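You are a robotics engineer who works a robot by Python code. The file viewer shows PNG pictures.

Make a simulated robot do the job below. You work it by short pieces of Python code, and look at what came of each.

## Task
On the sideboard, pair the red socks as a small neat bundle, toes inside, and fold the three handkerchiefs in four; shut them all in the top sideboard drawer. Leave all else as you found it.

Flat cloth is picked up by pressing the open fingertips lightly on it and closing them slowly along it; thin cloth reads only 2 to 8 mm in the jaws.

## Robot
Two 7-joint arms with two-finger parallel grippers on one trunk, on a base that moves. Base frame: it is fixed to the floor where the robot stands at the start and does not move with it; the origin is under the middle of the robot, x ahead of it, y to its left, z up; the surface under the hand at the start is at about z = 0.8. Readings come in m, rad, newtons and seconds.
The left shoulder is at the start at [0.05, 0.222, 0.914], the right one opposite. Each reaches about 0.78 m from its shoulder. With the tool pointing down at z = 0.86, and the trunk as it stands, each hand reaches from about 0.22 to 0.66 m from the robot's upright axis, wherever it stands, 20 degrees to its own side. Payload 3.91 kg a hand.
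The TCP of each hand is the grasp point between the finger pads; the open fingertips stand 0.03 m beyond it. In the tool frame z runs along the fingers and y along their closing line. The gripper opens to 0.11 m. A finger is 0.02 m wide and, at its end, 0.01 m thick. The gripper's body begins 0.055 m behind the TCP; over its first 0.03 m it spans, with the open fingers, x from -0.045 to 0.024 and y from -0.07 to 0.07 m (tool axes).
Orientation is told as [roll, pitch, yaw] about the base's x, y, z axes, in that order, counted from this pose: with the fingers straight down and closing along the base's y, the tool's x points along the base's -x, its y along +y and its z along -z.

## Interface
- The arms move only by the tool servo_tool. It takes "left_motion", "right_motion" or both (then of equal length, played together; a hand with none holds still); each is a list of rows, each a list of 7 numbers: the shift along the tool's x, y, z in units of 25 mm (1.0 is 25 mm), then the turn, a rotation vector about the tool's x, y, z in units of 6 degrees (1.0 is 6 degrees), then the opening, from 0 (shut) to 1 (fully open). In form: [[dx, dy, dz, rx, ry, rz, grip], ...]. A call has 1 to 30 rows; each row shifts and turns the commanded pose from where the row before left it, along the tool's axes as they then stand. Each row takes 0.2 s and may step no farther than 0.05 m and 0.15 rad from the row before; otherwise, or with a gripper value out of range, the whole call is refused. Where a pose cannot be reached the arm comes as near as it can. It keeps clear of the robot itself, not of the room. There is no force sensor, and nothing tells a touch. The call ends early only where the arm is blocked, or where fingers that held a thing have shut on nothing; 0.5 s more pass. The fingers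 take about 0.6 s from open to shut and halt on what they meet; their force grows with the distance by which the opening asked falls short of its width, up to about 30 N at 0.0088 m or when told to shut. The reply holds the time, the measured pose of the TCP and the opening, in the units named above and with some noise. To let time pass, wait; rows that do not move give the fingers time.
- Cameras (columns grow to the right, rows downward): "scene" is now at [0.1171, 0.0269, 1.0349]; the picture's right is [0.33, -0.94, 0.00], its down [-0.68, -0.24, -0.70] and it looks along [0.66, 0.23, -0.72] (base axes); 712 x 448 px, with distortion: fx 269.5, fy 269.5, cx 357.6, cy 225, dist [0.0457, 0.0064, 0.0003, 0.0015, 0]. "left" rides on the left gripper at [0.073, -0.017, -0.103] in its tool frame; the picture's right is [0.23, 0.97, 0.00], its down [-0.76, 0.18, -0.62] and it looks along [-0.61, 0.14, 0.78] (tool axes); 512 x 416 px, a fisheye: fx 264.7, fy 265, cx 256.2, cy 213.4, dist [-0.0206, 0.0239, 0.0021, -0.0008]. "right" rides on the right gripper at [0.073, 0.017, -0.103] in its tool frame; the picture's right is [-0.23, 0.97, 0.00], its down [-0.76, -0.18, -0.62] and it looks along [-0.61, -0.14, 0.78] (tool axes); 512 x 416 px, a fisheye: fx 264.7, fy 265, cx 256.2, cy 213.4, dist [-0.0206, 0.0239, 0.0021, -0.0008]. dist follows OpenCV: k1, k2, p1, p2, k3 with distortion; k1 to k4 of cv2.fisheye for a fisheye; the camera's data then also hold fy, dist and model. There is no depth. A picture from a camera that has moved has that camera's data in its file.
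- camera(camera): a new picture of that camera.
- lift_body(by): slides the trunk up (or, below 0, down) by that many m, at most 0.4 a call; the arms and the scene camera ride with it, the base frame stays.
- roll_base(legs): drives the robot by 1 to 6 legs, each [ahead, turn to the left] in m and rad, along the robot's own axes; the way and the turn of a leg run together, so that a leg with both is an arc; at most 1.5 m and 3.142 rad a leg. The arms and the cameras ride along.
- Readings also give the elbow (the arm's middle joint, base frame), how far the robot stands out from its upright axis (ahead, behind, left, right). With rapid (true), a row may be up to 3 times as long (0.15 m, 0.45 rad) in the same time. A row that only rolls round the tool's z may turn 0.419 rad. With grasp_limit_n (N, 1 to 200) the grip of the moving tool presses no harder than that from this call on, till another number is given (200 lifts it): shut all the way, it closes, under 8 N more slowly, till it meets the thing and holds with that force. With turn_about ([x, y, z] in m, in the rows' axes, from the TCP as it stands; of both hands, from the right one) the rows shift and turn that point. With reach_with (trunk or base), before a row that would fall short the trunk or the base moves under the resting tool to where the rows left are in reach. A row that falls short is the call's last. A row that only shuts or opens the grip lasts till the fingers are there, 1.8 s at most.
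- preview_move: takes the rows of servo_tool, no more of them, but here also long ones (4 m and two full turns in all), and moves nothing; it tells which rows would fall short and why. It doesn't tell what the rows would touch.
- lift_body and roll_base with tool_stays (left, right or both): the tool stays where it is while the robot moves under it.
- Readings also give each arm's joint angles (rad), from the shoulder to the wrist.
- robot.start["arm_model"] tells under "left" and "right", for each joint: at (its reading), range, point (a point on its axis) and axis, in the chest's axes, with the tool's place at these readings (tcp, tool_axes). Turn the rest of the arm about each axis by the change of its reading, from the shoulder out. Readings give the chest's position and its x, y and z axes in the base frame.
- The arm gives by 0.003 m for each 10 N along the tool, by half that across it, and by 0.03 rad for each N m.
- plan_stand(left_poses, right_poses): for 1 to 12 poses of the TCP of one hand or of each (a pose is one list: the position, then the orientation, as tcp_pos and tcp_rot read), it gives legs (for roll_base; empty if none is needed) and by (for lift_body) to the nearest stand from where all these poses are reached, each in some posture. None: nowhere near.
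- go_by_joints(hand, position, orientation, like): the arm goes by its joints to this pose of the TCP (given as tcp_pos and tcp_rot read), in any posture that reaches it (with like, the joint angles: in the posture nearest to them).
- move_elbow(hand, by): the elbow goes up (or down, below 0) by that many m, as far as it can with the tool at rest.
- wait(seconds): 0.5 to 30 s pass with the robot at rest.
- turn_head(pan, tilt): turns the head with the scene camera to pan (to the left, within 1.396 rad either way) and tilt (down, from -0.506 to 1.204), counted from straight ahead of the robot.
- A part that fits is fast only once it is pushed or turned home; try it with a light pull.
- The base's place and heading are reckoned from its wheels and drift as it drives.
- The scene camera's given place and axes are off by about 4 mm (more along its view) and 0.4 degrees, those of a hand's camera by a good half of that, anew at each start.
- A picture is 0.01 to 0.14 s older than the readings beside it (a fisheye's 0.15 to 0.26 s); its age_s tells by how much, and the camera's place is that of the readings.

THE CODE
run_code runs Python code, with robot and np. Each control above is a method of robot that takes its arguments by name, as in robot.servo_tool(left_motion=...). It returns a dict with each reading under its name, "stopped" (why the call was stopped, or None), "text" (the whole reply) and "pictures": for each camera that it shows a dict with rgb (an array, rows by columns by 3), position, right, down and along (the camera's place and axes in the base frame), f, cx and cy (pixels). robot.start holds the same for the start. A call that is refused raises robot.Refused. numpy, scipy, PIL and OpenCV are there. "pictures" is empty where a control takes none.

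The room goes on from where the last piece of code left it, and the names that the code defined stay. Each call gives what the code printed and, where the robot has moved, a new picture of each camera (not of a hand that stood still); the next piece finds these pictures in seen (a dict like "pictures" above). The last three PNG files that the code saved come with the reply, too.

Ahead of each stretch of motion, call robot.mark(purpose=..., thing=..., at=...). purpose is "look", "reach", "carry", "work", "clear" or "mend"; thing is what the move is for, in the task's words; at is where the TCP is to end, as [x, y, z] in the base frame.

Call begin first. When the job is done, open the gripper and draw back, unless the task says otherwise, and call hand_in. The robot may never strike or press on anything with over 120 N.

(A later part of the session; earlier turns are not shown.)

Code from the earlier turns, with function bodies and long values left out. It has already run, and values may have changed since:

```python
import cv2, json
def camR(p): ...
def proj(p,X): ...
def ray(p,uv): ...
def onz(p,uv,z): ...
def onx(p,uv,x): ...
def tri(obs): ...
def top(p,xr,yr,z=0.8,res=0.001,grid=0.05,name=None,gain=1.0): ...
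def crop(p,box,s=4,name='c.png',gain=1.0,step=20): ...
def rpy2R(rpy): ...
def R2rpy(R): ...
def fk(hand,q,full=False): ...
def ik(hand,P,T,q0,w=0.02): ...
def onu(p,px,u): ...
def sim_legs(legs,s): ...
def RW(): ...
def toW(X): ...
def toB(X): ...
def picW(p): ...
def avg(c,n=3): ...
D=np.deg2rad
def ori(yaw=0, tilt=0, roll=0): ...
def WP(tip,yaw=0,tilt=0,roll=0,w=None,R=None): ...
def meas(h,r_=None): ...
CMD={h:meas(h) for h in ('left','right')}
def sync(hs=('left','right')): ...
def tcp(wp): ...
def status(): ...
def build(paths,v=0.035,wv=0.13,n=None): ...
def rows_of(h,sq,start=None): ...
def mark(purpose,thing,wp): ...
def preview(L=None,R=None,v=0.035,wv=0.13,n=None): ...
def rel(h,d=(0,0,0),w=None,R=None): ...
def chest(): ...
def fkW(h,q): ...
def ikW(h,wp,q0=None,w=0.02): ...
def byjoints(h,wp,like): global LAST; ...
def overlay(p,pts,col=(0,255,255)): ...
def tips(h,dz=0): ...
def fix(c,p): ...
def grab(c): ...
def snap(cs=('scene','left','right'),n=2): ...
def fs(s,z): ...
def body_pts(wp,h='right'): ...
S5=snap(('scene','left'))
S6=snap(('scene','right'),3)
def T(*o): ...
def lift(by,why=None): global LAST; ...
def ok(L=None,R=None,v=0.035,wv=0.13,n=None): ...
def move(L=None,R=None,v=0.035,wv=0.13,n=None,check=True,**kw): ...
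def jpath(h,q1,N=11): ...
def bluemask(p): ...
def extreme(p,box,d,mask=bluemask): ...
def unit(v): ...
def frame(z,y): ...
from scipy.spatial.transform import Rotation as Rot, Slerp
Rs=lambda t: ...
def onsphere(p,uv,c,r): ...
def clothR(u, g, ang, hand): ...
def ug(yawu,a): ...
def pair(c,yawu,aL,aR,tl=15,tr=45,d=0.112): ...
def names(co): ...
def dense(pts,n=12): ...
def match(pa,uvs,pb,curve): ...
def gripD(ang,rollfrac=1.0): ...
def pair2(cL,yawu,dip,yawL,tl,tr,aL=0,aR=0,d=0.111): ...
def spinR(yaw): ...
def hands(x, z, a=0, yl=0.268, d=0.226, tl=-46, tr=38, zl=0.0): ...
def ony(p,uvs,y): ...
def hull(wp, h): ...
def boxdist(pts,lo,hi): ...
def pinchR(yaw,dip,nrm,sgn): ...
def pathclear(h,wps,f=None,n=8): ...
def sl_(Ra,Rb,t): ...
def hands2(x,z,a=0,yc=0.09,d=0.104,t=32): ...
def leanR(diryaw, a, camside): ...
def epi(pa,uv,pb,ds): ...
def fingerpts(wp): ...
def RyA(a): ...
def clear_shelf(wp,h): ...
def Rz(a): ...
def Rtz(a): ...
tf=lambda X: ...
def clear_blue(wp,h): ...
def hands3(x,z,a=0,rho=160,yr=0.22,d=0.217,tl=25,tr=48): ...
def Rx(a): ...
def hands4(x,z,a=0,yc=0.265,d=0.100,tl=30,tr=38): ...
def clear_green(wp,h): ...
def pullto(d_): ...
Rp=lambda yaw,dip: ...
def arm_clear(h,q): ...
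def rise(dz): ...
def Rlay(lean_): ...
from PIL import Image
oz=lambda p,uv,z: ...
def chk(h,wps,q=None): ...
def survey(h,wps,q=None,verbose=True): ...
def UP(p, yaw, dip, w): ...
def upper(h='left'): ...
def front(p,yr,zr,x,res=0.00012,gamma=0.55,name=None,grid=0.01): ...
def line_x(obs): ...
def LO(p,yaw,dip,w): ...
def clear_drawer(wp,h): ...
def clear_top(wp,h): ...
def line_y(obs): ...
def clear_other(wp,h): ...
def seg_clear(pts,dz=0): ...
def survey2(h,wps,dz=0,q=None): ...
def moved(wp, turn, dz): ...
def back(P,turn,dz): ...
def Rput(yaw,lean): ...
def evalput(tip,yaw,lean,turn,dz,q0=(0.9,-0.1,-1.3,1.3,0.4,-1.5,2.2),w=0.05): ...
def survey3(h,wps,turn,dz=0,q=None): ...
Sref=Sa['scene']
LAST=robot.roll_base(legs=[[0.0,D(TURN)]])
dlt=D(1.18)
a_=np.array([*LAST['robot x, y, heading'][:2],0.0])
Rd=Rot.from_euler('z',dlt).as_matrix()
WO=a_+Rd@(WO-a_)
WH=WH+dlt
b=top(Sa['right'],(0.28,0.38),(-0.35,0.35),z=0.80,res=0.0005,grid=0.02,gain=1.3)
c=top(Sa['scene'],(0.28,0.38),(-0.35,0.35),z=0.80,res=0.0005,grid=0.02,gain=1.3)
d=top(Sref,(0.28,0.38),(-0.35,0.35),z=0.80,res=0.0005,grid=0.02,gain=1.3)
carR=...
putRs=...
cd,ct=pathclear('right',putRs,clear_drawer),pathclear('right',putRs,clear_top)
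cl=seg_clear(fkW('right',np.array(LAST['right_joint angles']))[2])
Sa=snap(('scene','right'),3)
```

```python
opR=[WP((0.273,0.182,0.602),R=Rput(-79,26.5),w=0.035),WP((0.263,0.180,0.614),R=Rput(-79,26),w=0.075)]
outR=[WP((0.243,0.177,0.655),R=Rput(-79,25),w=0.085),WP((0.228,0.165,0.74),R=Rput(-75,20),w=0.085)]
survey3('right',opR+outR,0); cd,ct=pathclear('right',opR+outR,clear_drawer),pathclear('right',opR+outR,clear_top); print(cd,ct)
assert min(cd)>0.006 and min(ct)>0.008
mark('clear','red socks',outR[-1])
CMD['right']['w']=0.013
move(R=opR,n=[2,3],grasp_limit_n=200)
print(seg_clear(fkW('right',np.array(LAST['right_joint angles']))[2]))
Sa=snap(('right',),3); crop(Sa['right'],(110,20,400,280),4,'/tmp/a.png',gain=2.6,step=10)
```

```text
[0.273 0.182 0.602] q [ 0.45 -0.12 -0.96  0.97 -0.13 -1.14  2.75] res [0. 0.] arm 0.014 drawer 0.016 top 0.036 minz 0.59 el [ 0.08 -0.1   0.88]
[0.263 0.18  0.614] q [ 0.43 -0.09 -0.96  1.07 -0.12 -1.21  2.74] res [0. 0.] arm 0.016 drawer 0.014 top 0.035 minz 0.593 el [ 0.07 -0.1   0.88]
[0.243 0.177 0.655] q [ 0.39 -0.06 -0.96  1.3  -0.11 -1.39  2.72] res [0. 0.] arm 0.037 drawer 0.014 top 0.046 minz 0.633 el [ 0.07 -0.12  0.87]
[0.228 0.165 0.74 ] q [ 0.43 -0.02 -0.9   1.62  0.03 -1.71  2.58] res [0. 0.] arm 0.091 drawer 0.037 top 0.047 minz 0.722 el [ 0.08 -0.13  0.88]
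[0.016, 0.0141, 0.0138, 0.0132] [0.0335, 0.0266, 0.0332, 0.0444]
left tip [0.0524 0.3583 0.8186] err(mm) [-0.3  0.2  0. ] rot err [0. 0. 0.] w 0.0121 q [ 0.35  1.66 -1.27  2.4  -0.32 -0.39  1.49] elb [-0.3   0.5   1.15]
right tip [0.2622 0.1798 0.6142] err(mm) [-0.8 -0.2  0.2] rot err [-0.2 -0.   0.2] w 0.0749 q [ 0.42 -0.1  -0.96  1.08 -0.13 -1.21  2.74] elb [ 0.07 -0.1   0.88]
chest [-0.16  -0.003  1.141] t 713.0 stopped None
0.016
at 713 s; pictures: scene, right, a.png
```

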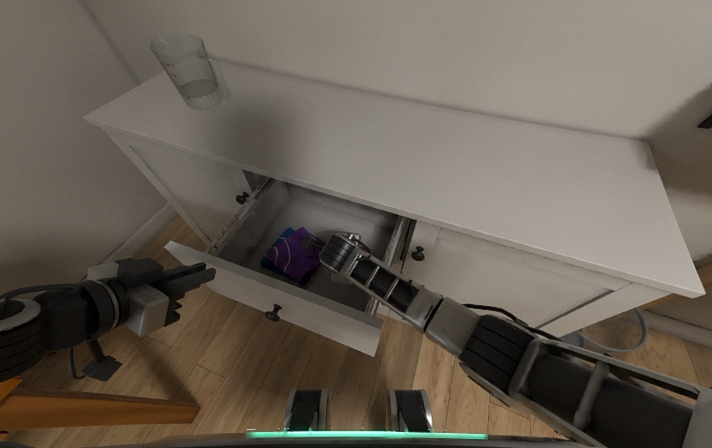

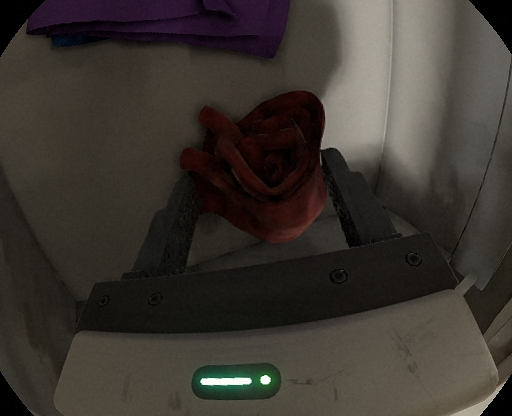

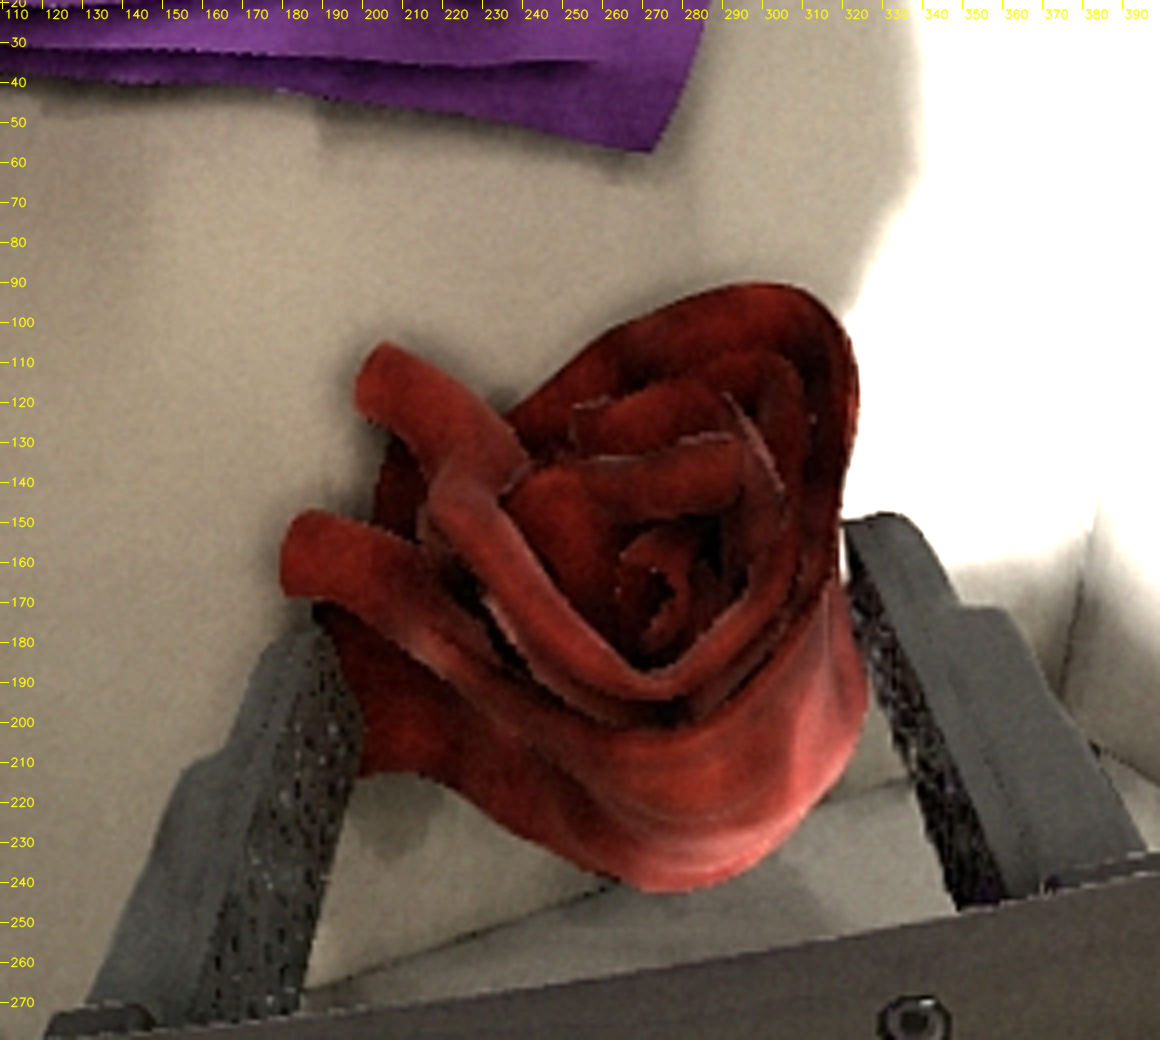

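```python
outR=[WP((0.245,0.177,0.655),R=Rput(-79,25),w=0.085),WP((0.230,0.165,0.75),R=Rput(-72,20),w=0.085)]
move(R=outR,v=[0.012,0.03])
Sa=snap(('scene','right'),4); crop(Sa['right'],(150,20,400,240),4,'/tmp/a.png',gain=2.4,step=10); crop(Sa['scene'],(230,170,450,340),6,'/tmp/b.png',gain=1.9,step=10)
top(Sa['right'],(0.12,0.42),(0.08,0.46),z=0.605,res=0.0004,gain=2.4,name='/tmp/c.png');
```

```text
left tip [0.0525 0.3581 0.8186] err(mm) [-0.2  0.   0. ] rot err [0. 0. 0.] w 0.0121 q [ 0.35  1.66 -1.27  2.4  -0.32 -0.39  1.49] elb [-0.3   0.5   1.15]
right tip [0.2293 0.1636 0.7499] err(mm) [-0.7 -1.4 -0.1] rot err [-0.1 -0.1  0.1] w 0.0859 q [ 0.44  0.   -0.91  1.66  0.06 -1.73  2.53] elb [ 0.09 -0.13  0.88]
chest [-0.16  -0.003  1.14 ] t 715.2 stopped None
at 715 s; pictures: scene, right, a.png, b.png, c.png
```

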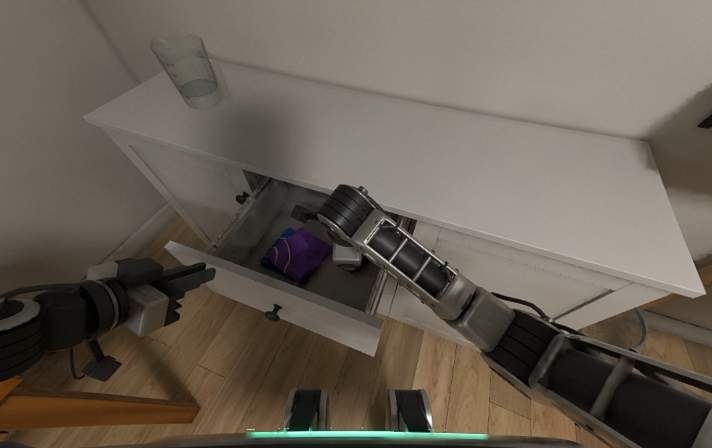

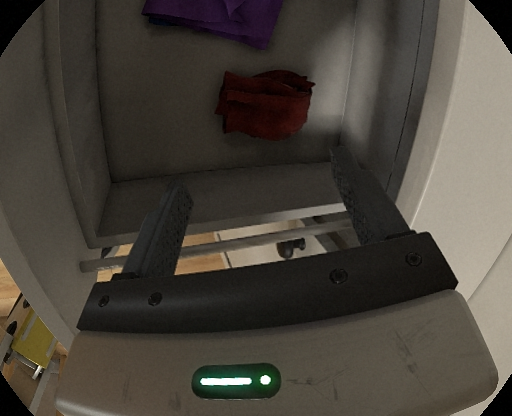

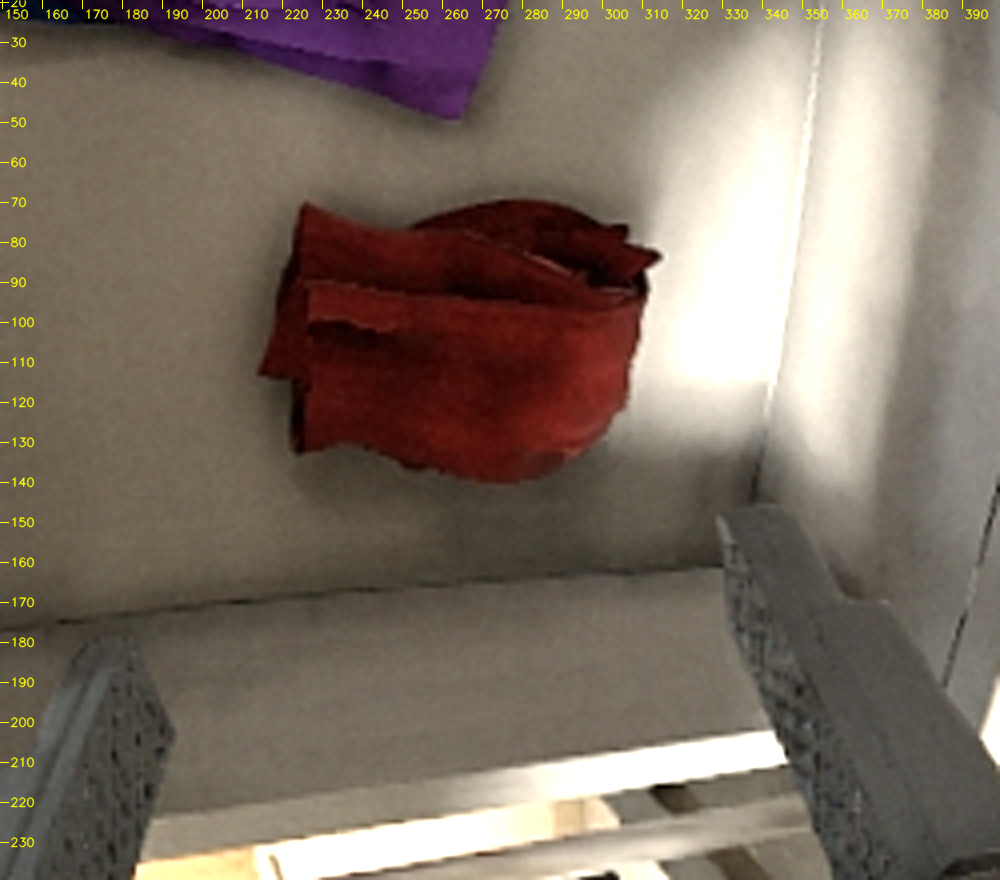

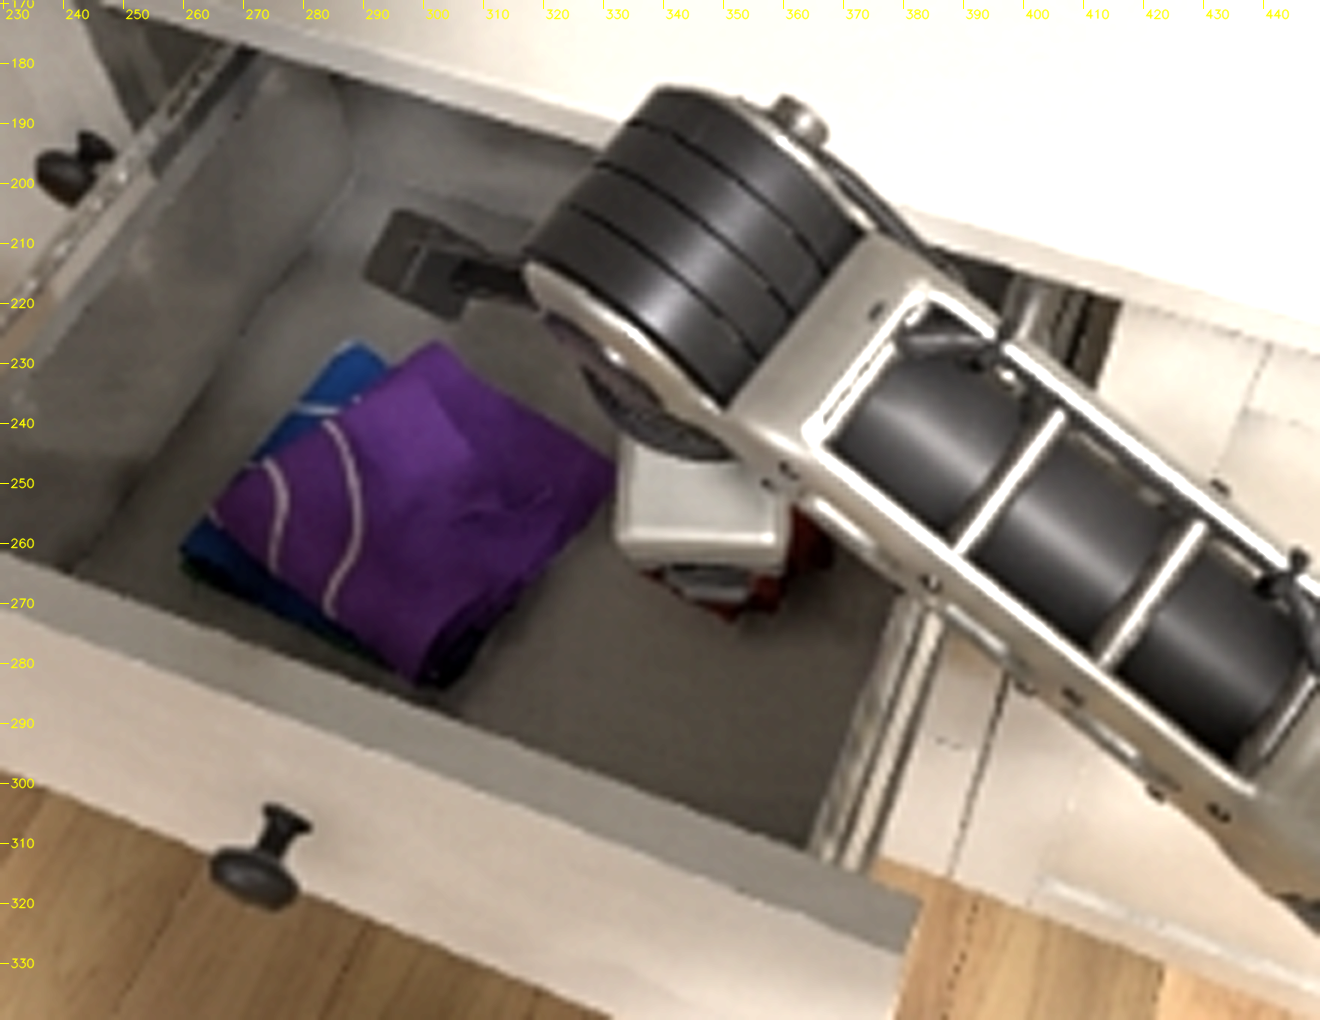

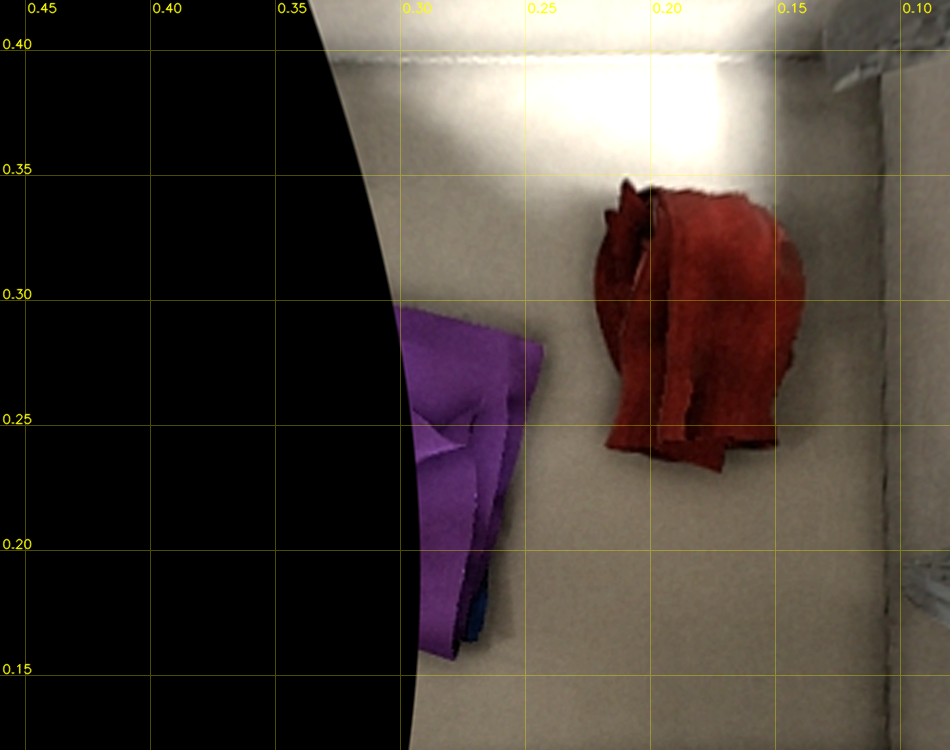

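```python
Sk=snap(('right','scene'),10)
im=crop(Sk['right'],(200,50,330,155),9,None,gain=1.0,step=10); im=(np.clip(im/110,0,1)**0.6*255).astype(np.uint8); Image.fromarray(im).save('/tmp/a.png')
im=crop(Sk['scene'],(320,235,385,290),14,None,gain=1.0,step=5); im=(np.clip(im/110,0,1)**0.6*255).astype(np.uint8); Image.fromarray(im).save('/tmp/b.png')
print(Sk['right']['position'])
```

```text
[0.17707934 0.22629334 0.87967312]
at 715 s; pictures: a.png, b.png
```

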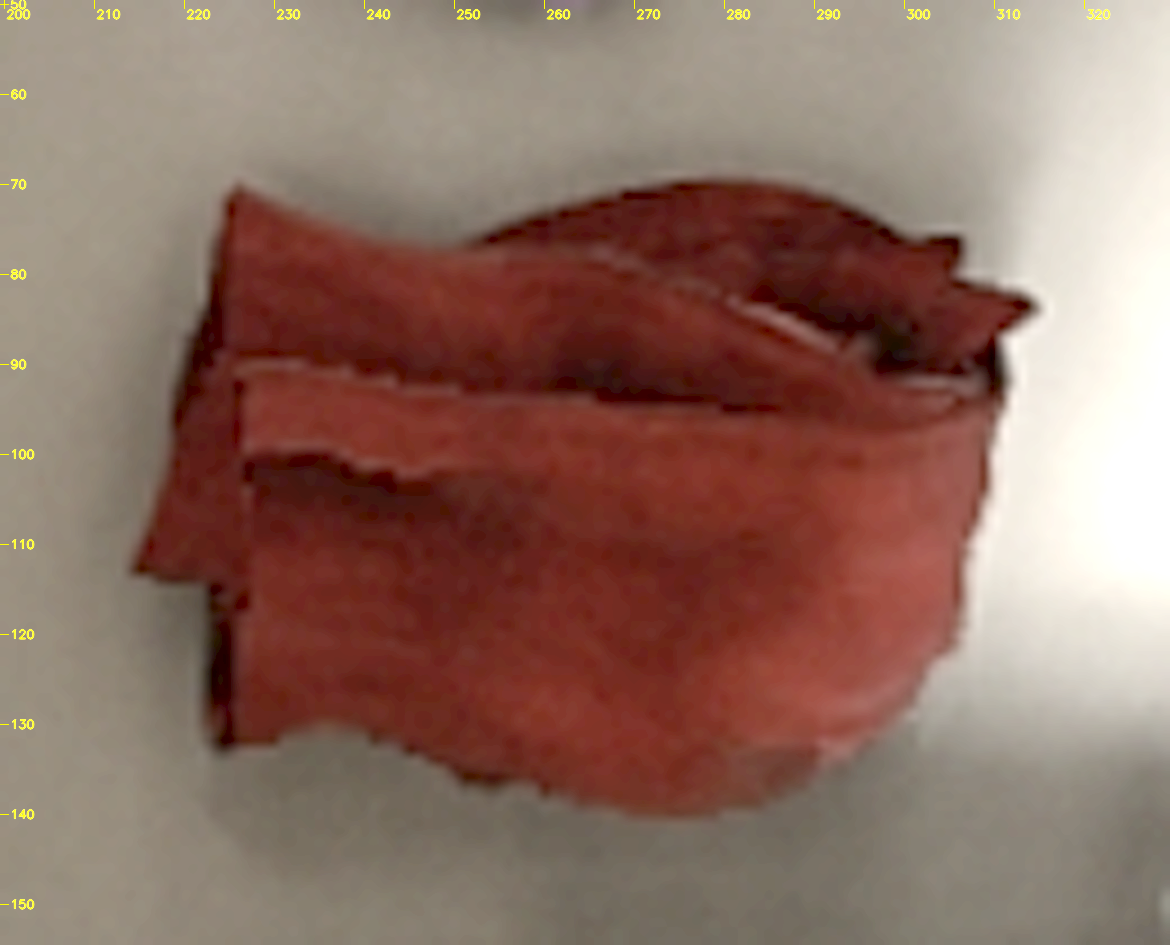

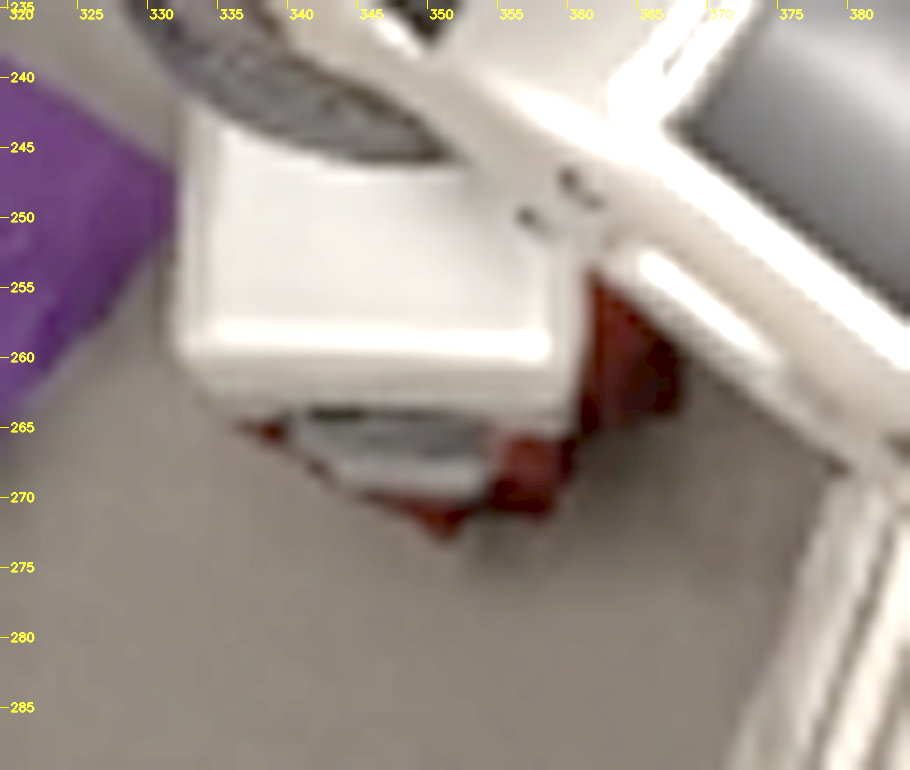

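```python
st=robot.start['pictures']; print(st.keys())
def redbox(rgb):
    r=rgb.astype(int); m=(r[...,0]>1.8*r[...,1])&(r[...,0]>1.8*r[...,2])&(r[...,0]>50); return m
cands=[]
def walk(o,name,d=0):
    if isinstance(o,dict):
        if 'rgb' in o and 'position' in o: cands.append((name,o))
        elif d<2:
            for k,v in list(o.items()):
                if isinstance(v,(dict,list)): walk(v,f'{name}[{k!r}]',d+1)
    elif isinstance(o,list) and d<2 and len(o)<40:
        for i,v in enumerate(o):
            if isinstance(v,dict): walk(v,f'{name}[{i}]',d+1)
for k,v in list(globals().items()):
    if isinstance(v,(dict,list)) and k not in ('cands','__builtins__'): walk(v,k)
out=sorted([(int(redbox(o['rgb']).sum()),n) for n,o in cands],reverse=True); print(out[:40])
im=Image.fromarray(st['scene']['rgb']); im.resize((im.width*2,im.height*2),Image.BICUBIC).save('/tmp/a.png')
```

```text
dict_keys(['scene', 'right', 'left'])
[(27462, "S3['right']"), (27324, "S3['left']"), (24793, "S1['right']"), (22685, "S4['left']"), (21802, "S4['right']"), (14832, 'rt'), (12712, "S12['right']"), (9546, "S13['right']"), (9002, "P4['left']"), (8981, "P3['left']"), (8713, "S6['right']"), (8426, "S1['scene']"), (7620, "P4['right']"), (7591, "P3['right']"), (7287, "S15['right']"), (6255, "S14['right']"), (5882, "P3['scene']"), (5733, "S['right']"), (5733, 'Rc_'), (5727, "Sq['right']"), (5584, "S5['scene']"), (5485, "Sp['right']"), (5271, "P1['right']"), (4365, "st['scene']"), (4365, "P0['scene']"), (4173, "S4['scene']"), (3831, "P1['scene']"), (3822, "S3['scene']"), (3770, "S16['right']"), (3618, "S15['left']"), (3022, "P4['scene']"), (2979, "S10['right']"), (2927, "S6['scene']"), (2848, "S8['scene']"), (2844, "S9['right']"), (2824, "S17['right']"), (2806, "S9['scene']"), (2633, "S18['right']"),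 (2575, 'sc'), (2575, "S7['scene']")]
at 715 s; pictures: a.png
```

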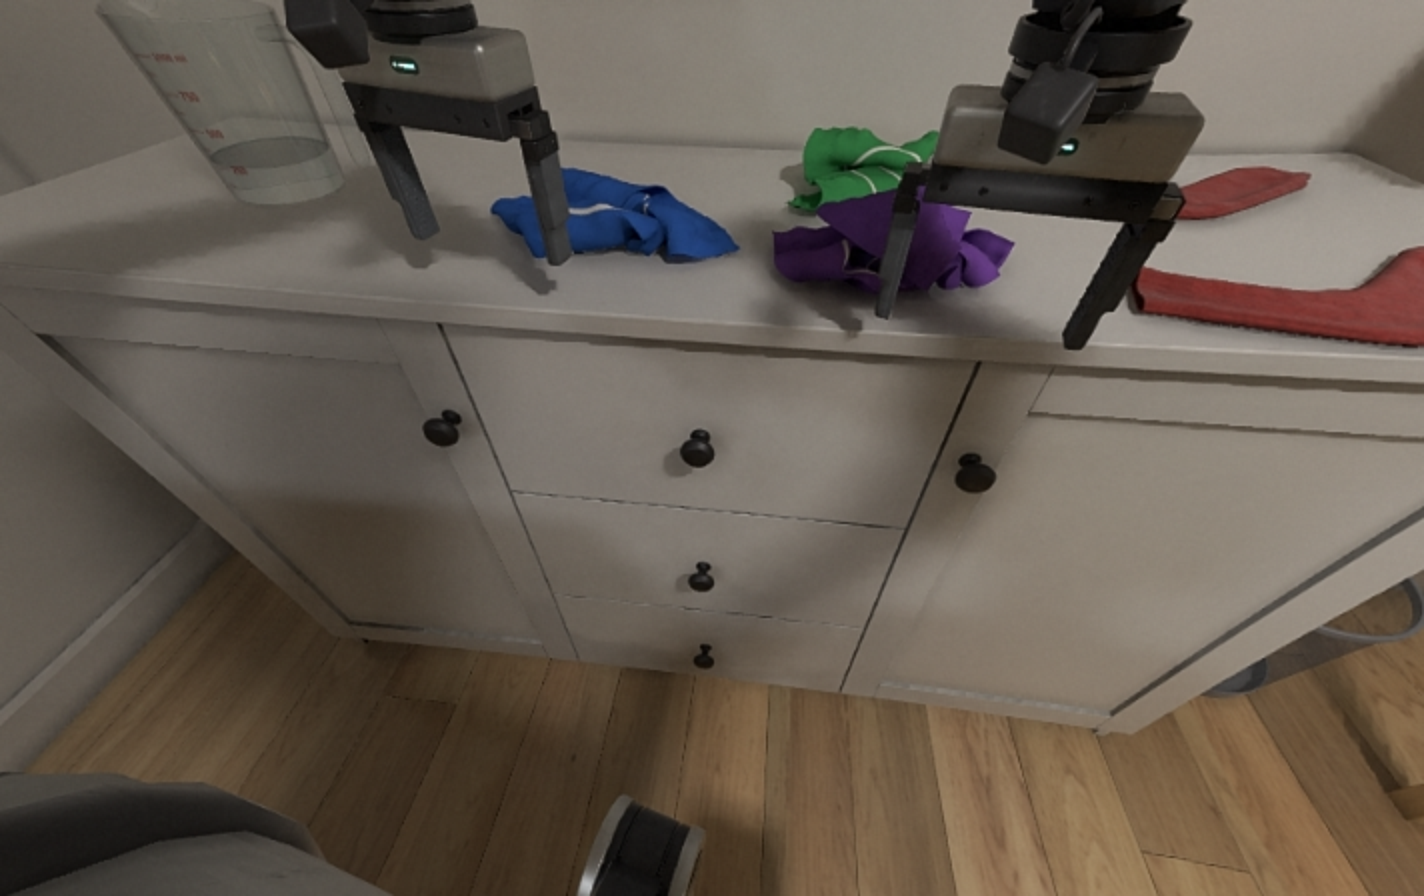

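```python
from PIL import ImageDraw
tiles=[]
for n in range(5,21):
    k=f'S{n}'
    if k in globals() and isinstance(globals()[k],dict):
        for c in ('scene','right'):
            if c in globals()[k]:
                rgb=globals()[k][c]['rgb']; m=redbox(rgb).astype(np.uint8)
                nl,lab,stt,_=cv2.connectedComponentsWithStats(cv2.dilate(m,np.ones((9,9),np.uint8)))
                if nl<2: continue
                i=1+np.argmax(stt[1:,4]); x,y,w,h=stt[i,:4]; s=max(w,h)//2+10; cx,cy=x+w//2,y+h//2
                t=Image.fromarray(np.clip(rgb*1.5,0,255).astype(np.uint8)).crop((cx-s,cy-s,cx+s,cy+s)).resize((250,250),Image.BICUBIC); ImageDraw.Draw(t).text((3,3),k+c,fill=(0,0,255)); tiles.append(np.array(t))
print(len(tiles))
while len(tiles)%6: tiles.append(np.zeros((250,250,3),np.uint8))
Image.fromarray(np.vstack([np.hstack(tiles[i:i+6]) for i in range(0,len(tiles),6)])).save('/tmp/a.png')
```

```text
30
at 715 s; pictures: a.png
```

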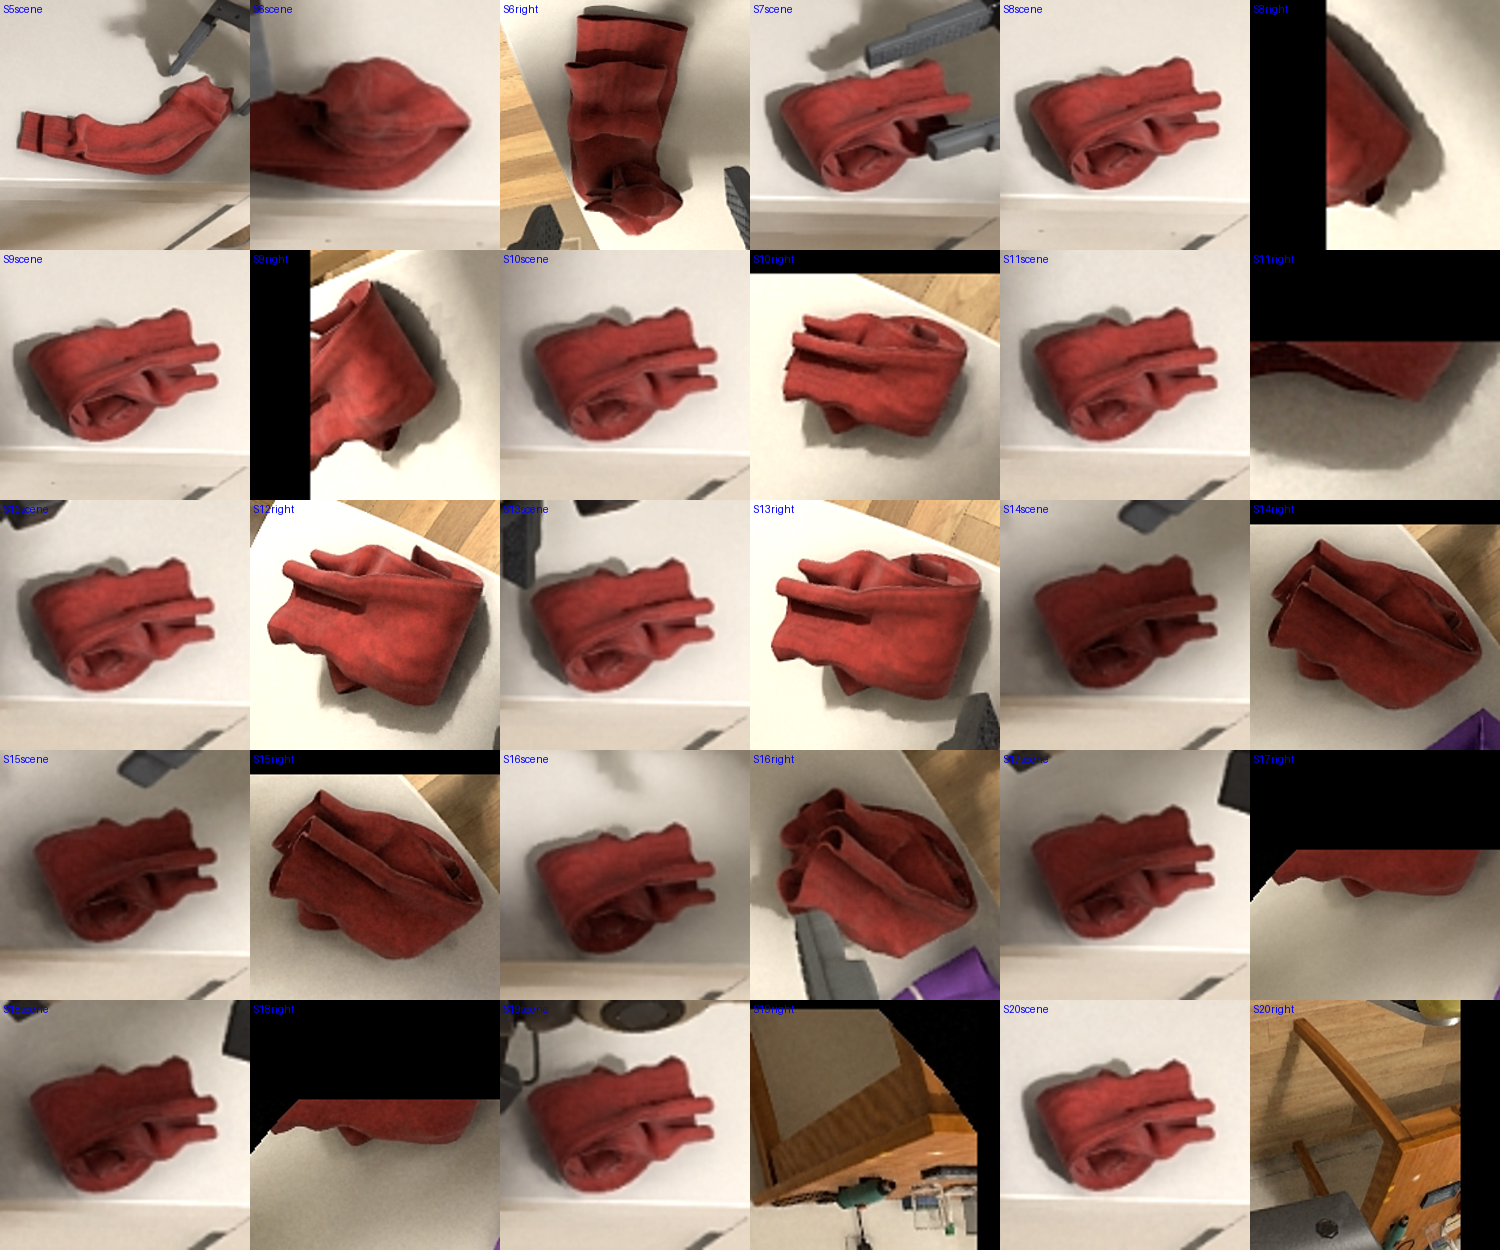

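```python
push0=WP((0.056,0.315,0.728),R=ori(-4,51),w=0.012)
Lw=[WP((0.050,0.345,0.785),R=ori(-7,49),w=0.012),push0]
Rw=[WP((0.228,0.135,0.825),R=Rput(-48,15),w=0.09),WP((0.245,-0.06,0.885),R=ori(5,18),w=0.10)]
survey3('left',Lw,0); survey3('right',Rw,0)
print(pathclear('left',Lw,clear_drawer),pathclear('right',Rw,clear_drawer),pathclear('right',Rw,clear_top),pathclear('right',Rw,clear_other))
assert min(pathclear('left',Lw,clear_drawer))>0.01 and min(pathclear('right',Rw,clear_drawer))>0.01 and min(pathclear('right',Rw,clear_top))>0.01
mark('clear','red socks',Rw[-1])
move(R=Rw[:1],v=0.035,wv=0.14,quiet=True)
Sm=snap(('right',),6)
mark('reach','top sideboard drawer',push0)
move(L=[push0],R=Rw[1:],v=0.035,wv=0.14)
Sn=snap(('scene','left'),8)
uv=proj(Sm['right'],np.array([[0.29,0.18,0.605]]))[0].astype(int); print(uv)
im=crop(Sm['right'],(max(uv[0]-55,0),max(uv[1]-50,0),uv[0]+55,uv[1]+50),10,None,gain=1.0,step=10); im=(np.clip(im/110,0,1)**0.6*255).astype(np.uint8); Image.fromarray(im).save('/tmp/a.png')
im=crop(Sn['scene'],(250,205,390,295),10,None,gain=1.0,step=10); im=(np.clip(im/150,0,1)**0.6*255).astype(np.uint8); Image.fromarray(im).save('/tmp/b.png')
```

```text
[0.05  0.345 0.785] q [ 0.29  1.54 -1.32  2.34 -0.53 -0.48  1.62] res [0.     0.0001] arm 0.197 drawer 0.031 top 0.264 minz 0.777 el [-0.29  0.5   1.11]
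[0.056 0.315 0.728] q [ 0.19  1.29 -1.35  2.19 -0.71 -0.63  1.68] res [0.     0.0001] arm 0.162 drawer 0.017 top 0.262 minz 0.72 el [-0.27  0.49  1.04]
[0.228 0.135 0.825] q [ 0.57  0.12 -0.82  1.88  0.4  -1.93  2.17] res [0.     0.0001] arm 0.156 drawer 0.062 top 0.062 minz 0.811 el [ 0.13 -0.15  0.9 ]
[ 0.245 -0.06   0.885] q [ 0.67  0.81 -0.8   2.4   0.84 -1.98  1.41] res [0.     0.0001] arm 0.176 drawer 0.148 top 0.108 minz 0.882 el [ 0.18 -0.33  0.98]
[0.0312, 0.0166] [0.0392, 0.0673] [0.0407, 0.0668] [0.1455, 0.1895]
left tip [0.0558 0.3148 0.7284] err(mm) [-0.2 -0.2  0.4] rot err [-0.  -0.1 -0.2] w 0.0121 q [ 0.21  1.3  -1.37  2.19 -0.72 -0.63  1.69] elb [-0.27  0.49  1.04]
right tip [ 0.2445 -0.0594  0.8852] err(mm) [-0.5  0.6  0.2] rot err [-0.1  0.1  0.2] w 0.0988 q [ 0.97  0.94 -1.13  2.4   0.97 -1.79  1.57] elb [ 0.2  -0.35  1.04]
chest [-0.16  -0.003  1.14 ] t 718.9 stopped None
[271  94]
at 719 s; pictures: scene, right, left, a.png, b.png
```

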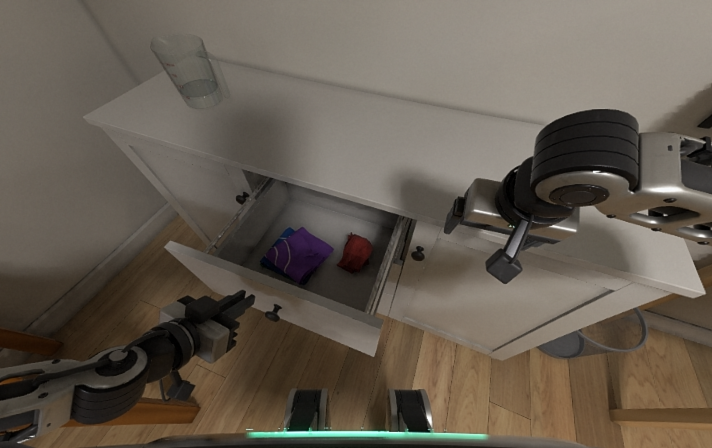

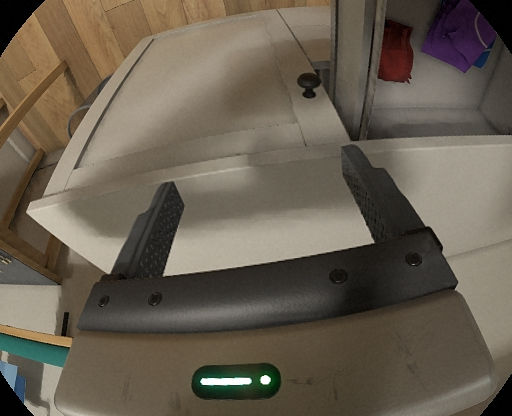

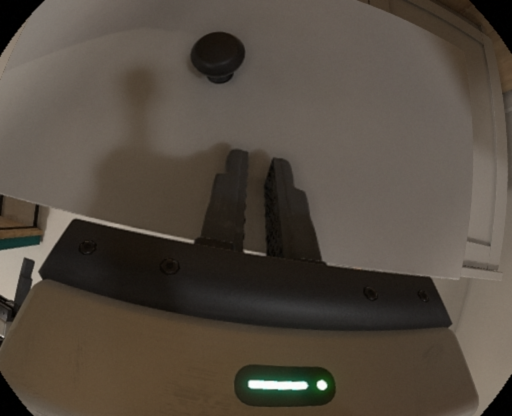

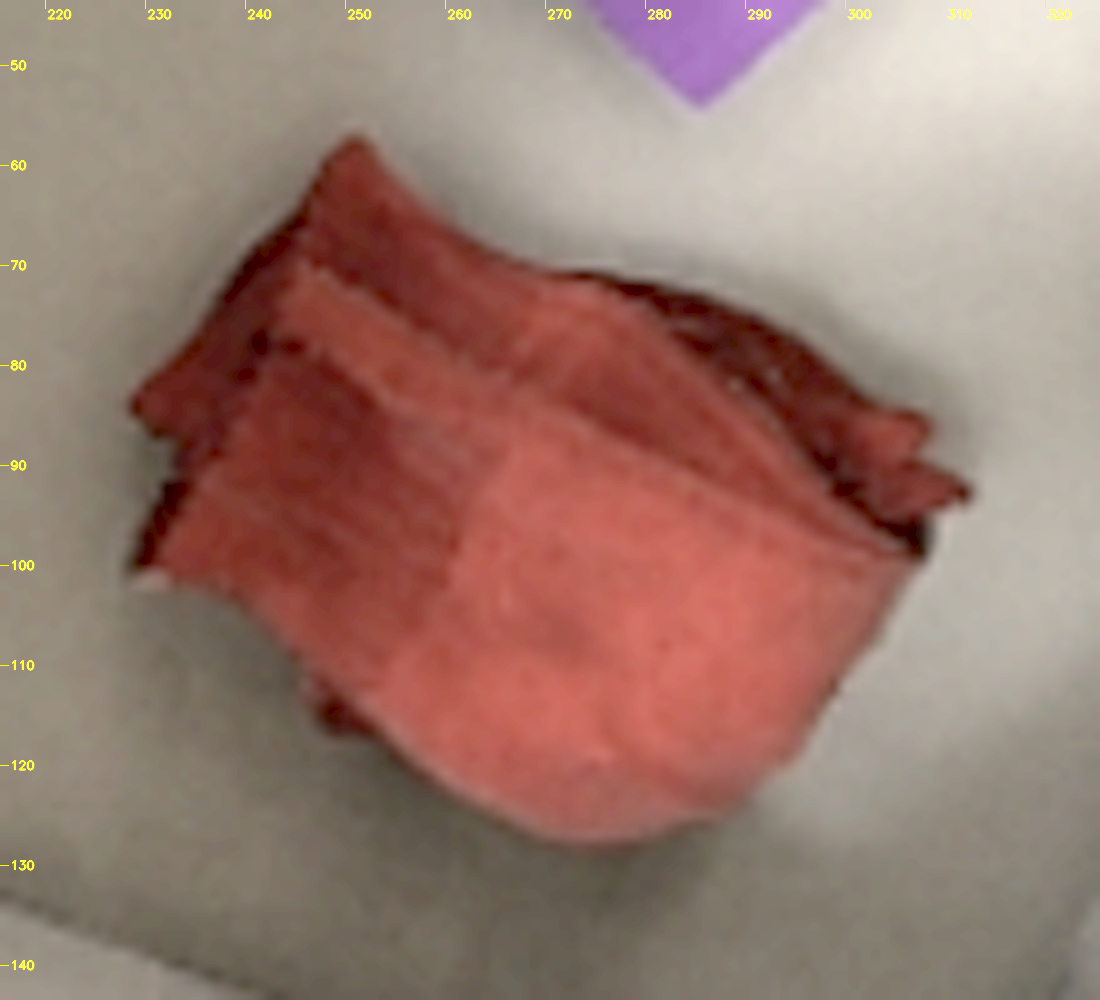

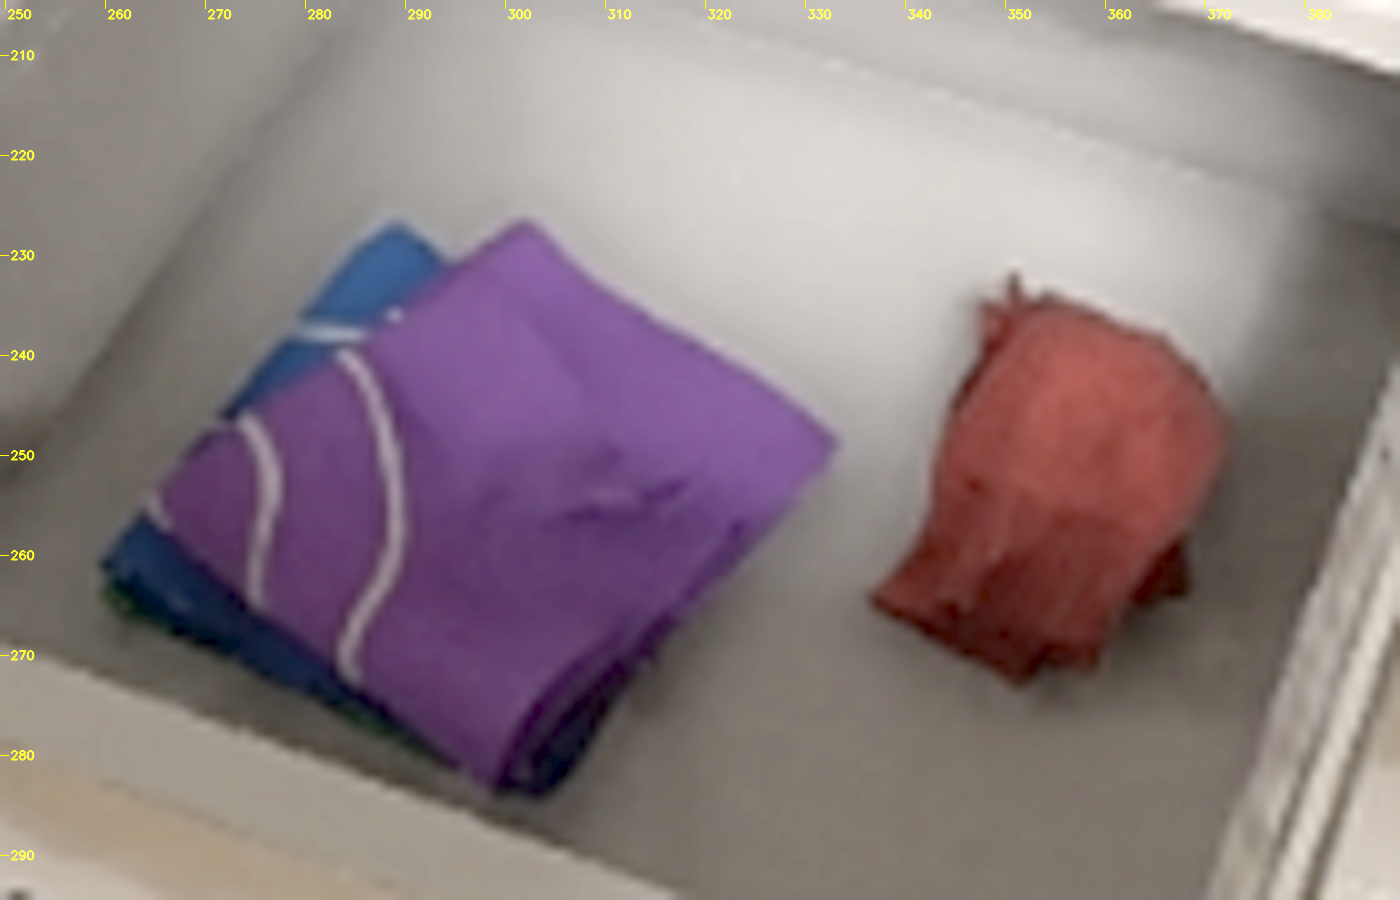

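```python
A_,B_,C_=Sk['right'],Sm['right'],Sn['scene']
T((A_,(314.5,83.3)),(B_,(312.5,92.5)),(C_,(351,231.8)))
T((A_,(306,76.3)),(B_,(308,85.5)),(C_,(347.5,234.5)))
T((A_,(309.5,93.5)),(B_,(307.5,99.5)),(C_,(353,234.3)))
T((A_,(226,70)),(B_,(251,57)),(C_,(336.3,264.8)))
T((A_,(214,113)),(B_,(228.5,84)),(C_,(351.5,273)))
T((A_,(224,133)),(B_,(229,100.5)),(C_,(359,271.3)))
a=top(A_,(0.21,0.38),(0.10,0.25),z=0.612,res=0.0003,grid=0.02,gain=2.6); b=top(B_,(0.21,0.38),(0.10,0.25),z=0.612,res=0.0003,grid=0.02,gain=2.6); c=top(C_,(0.21,0.38),(0.10,0.25),z=0.612,res=0.0003,grid=0.02,gain=2.2)
Image.fromarray(np.hstack([a,b,c])).save('/tmp/a.png')
top(S5['scene'],(0.28,0.55),(-0.42,-0.02),z=0.805,res=0.0004,grid=0.05,gain=1.6,name='/tmp/b.png');
crop(S6['right'],(150,0,400,250),4,'/tmp/c.png',gain=1.6);
```

```text
[0.3391 0.211  0.6174] [0.0008 0.0019 0.0012]
[0.3292 0.2173 0.614 ] [0.001  0.0016 0.001 ]
[0.3307 0.1993 0.6251] [0.0002 0.0014 0.0012]
[0.2468 0.2168 0.5794] [0.0015 0.0019 0.0005]
[0.2347 0.1674 0.5874] [0.0012 0.0013 0.001 ]
[0.2428 0.1475 0.5999] [0.0011 0.0011 0.0011]
at 719 s; pictures: a.png, b.png, c.png
```

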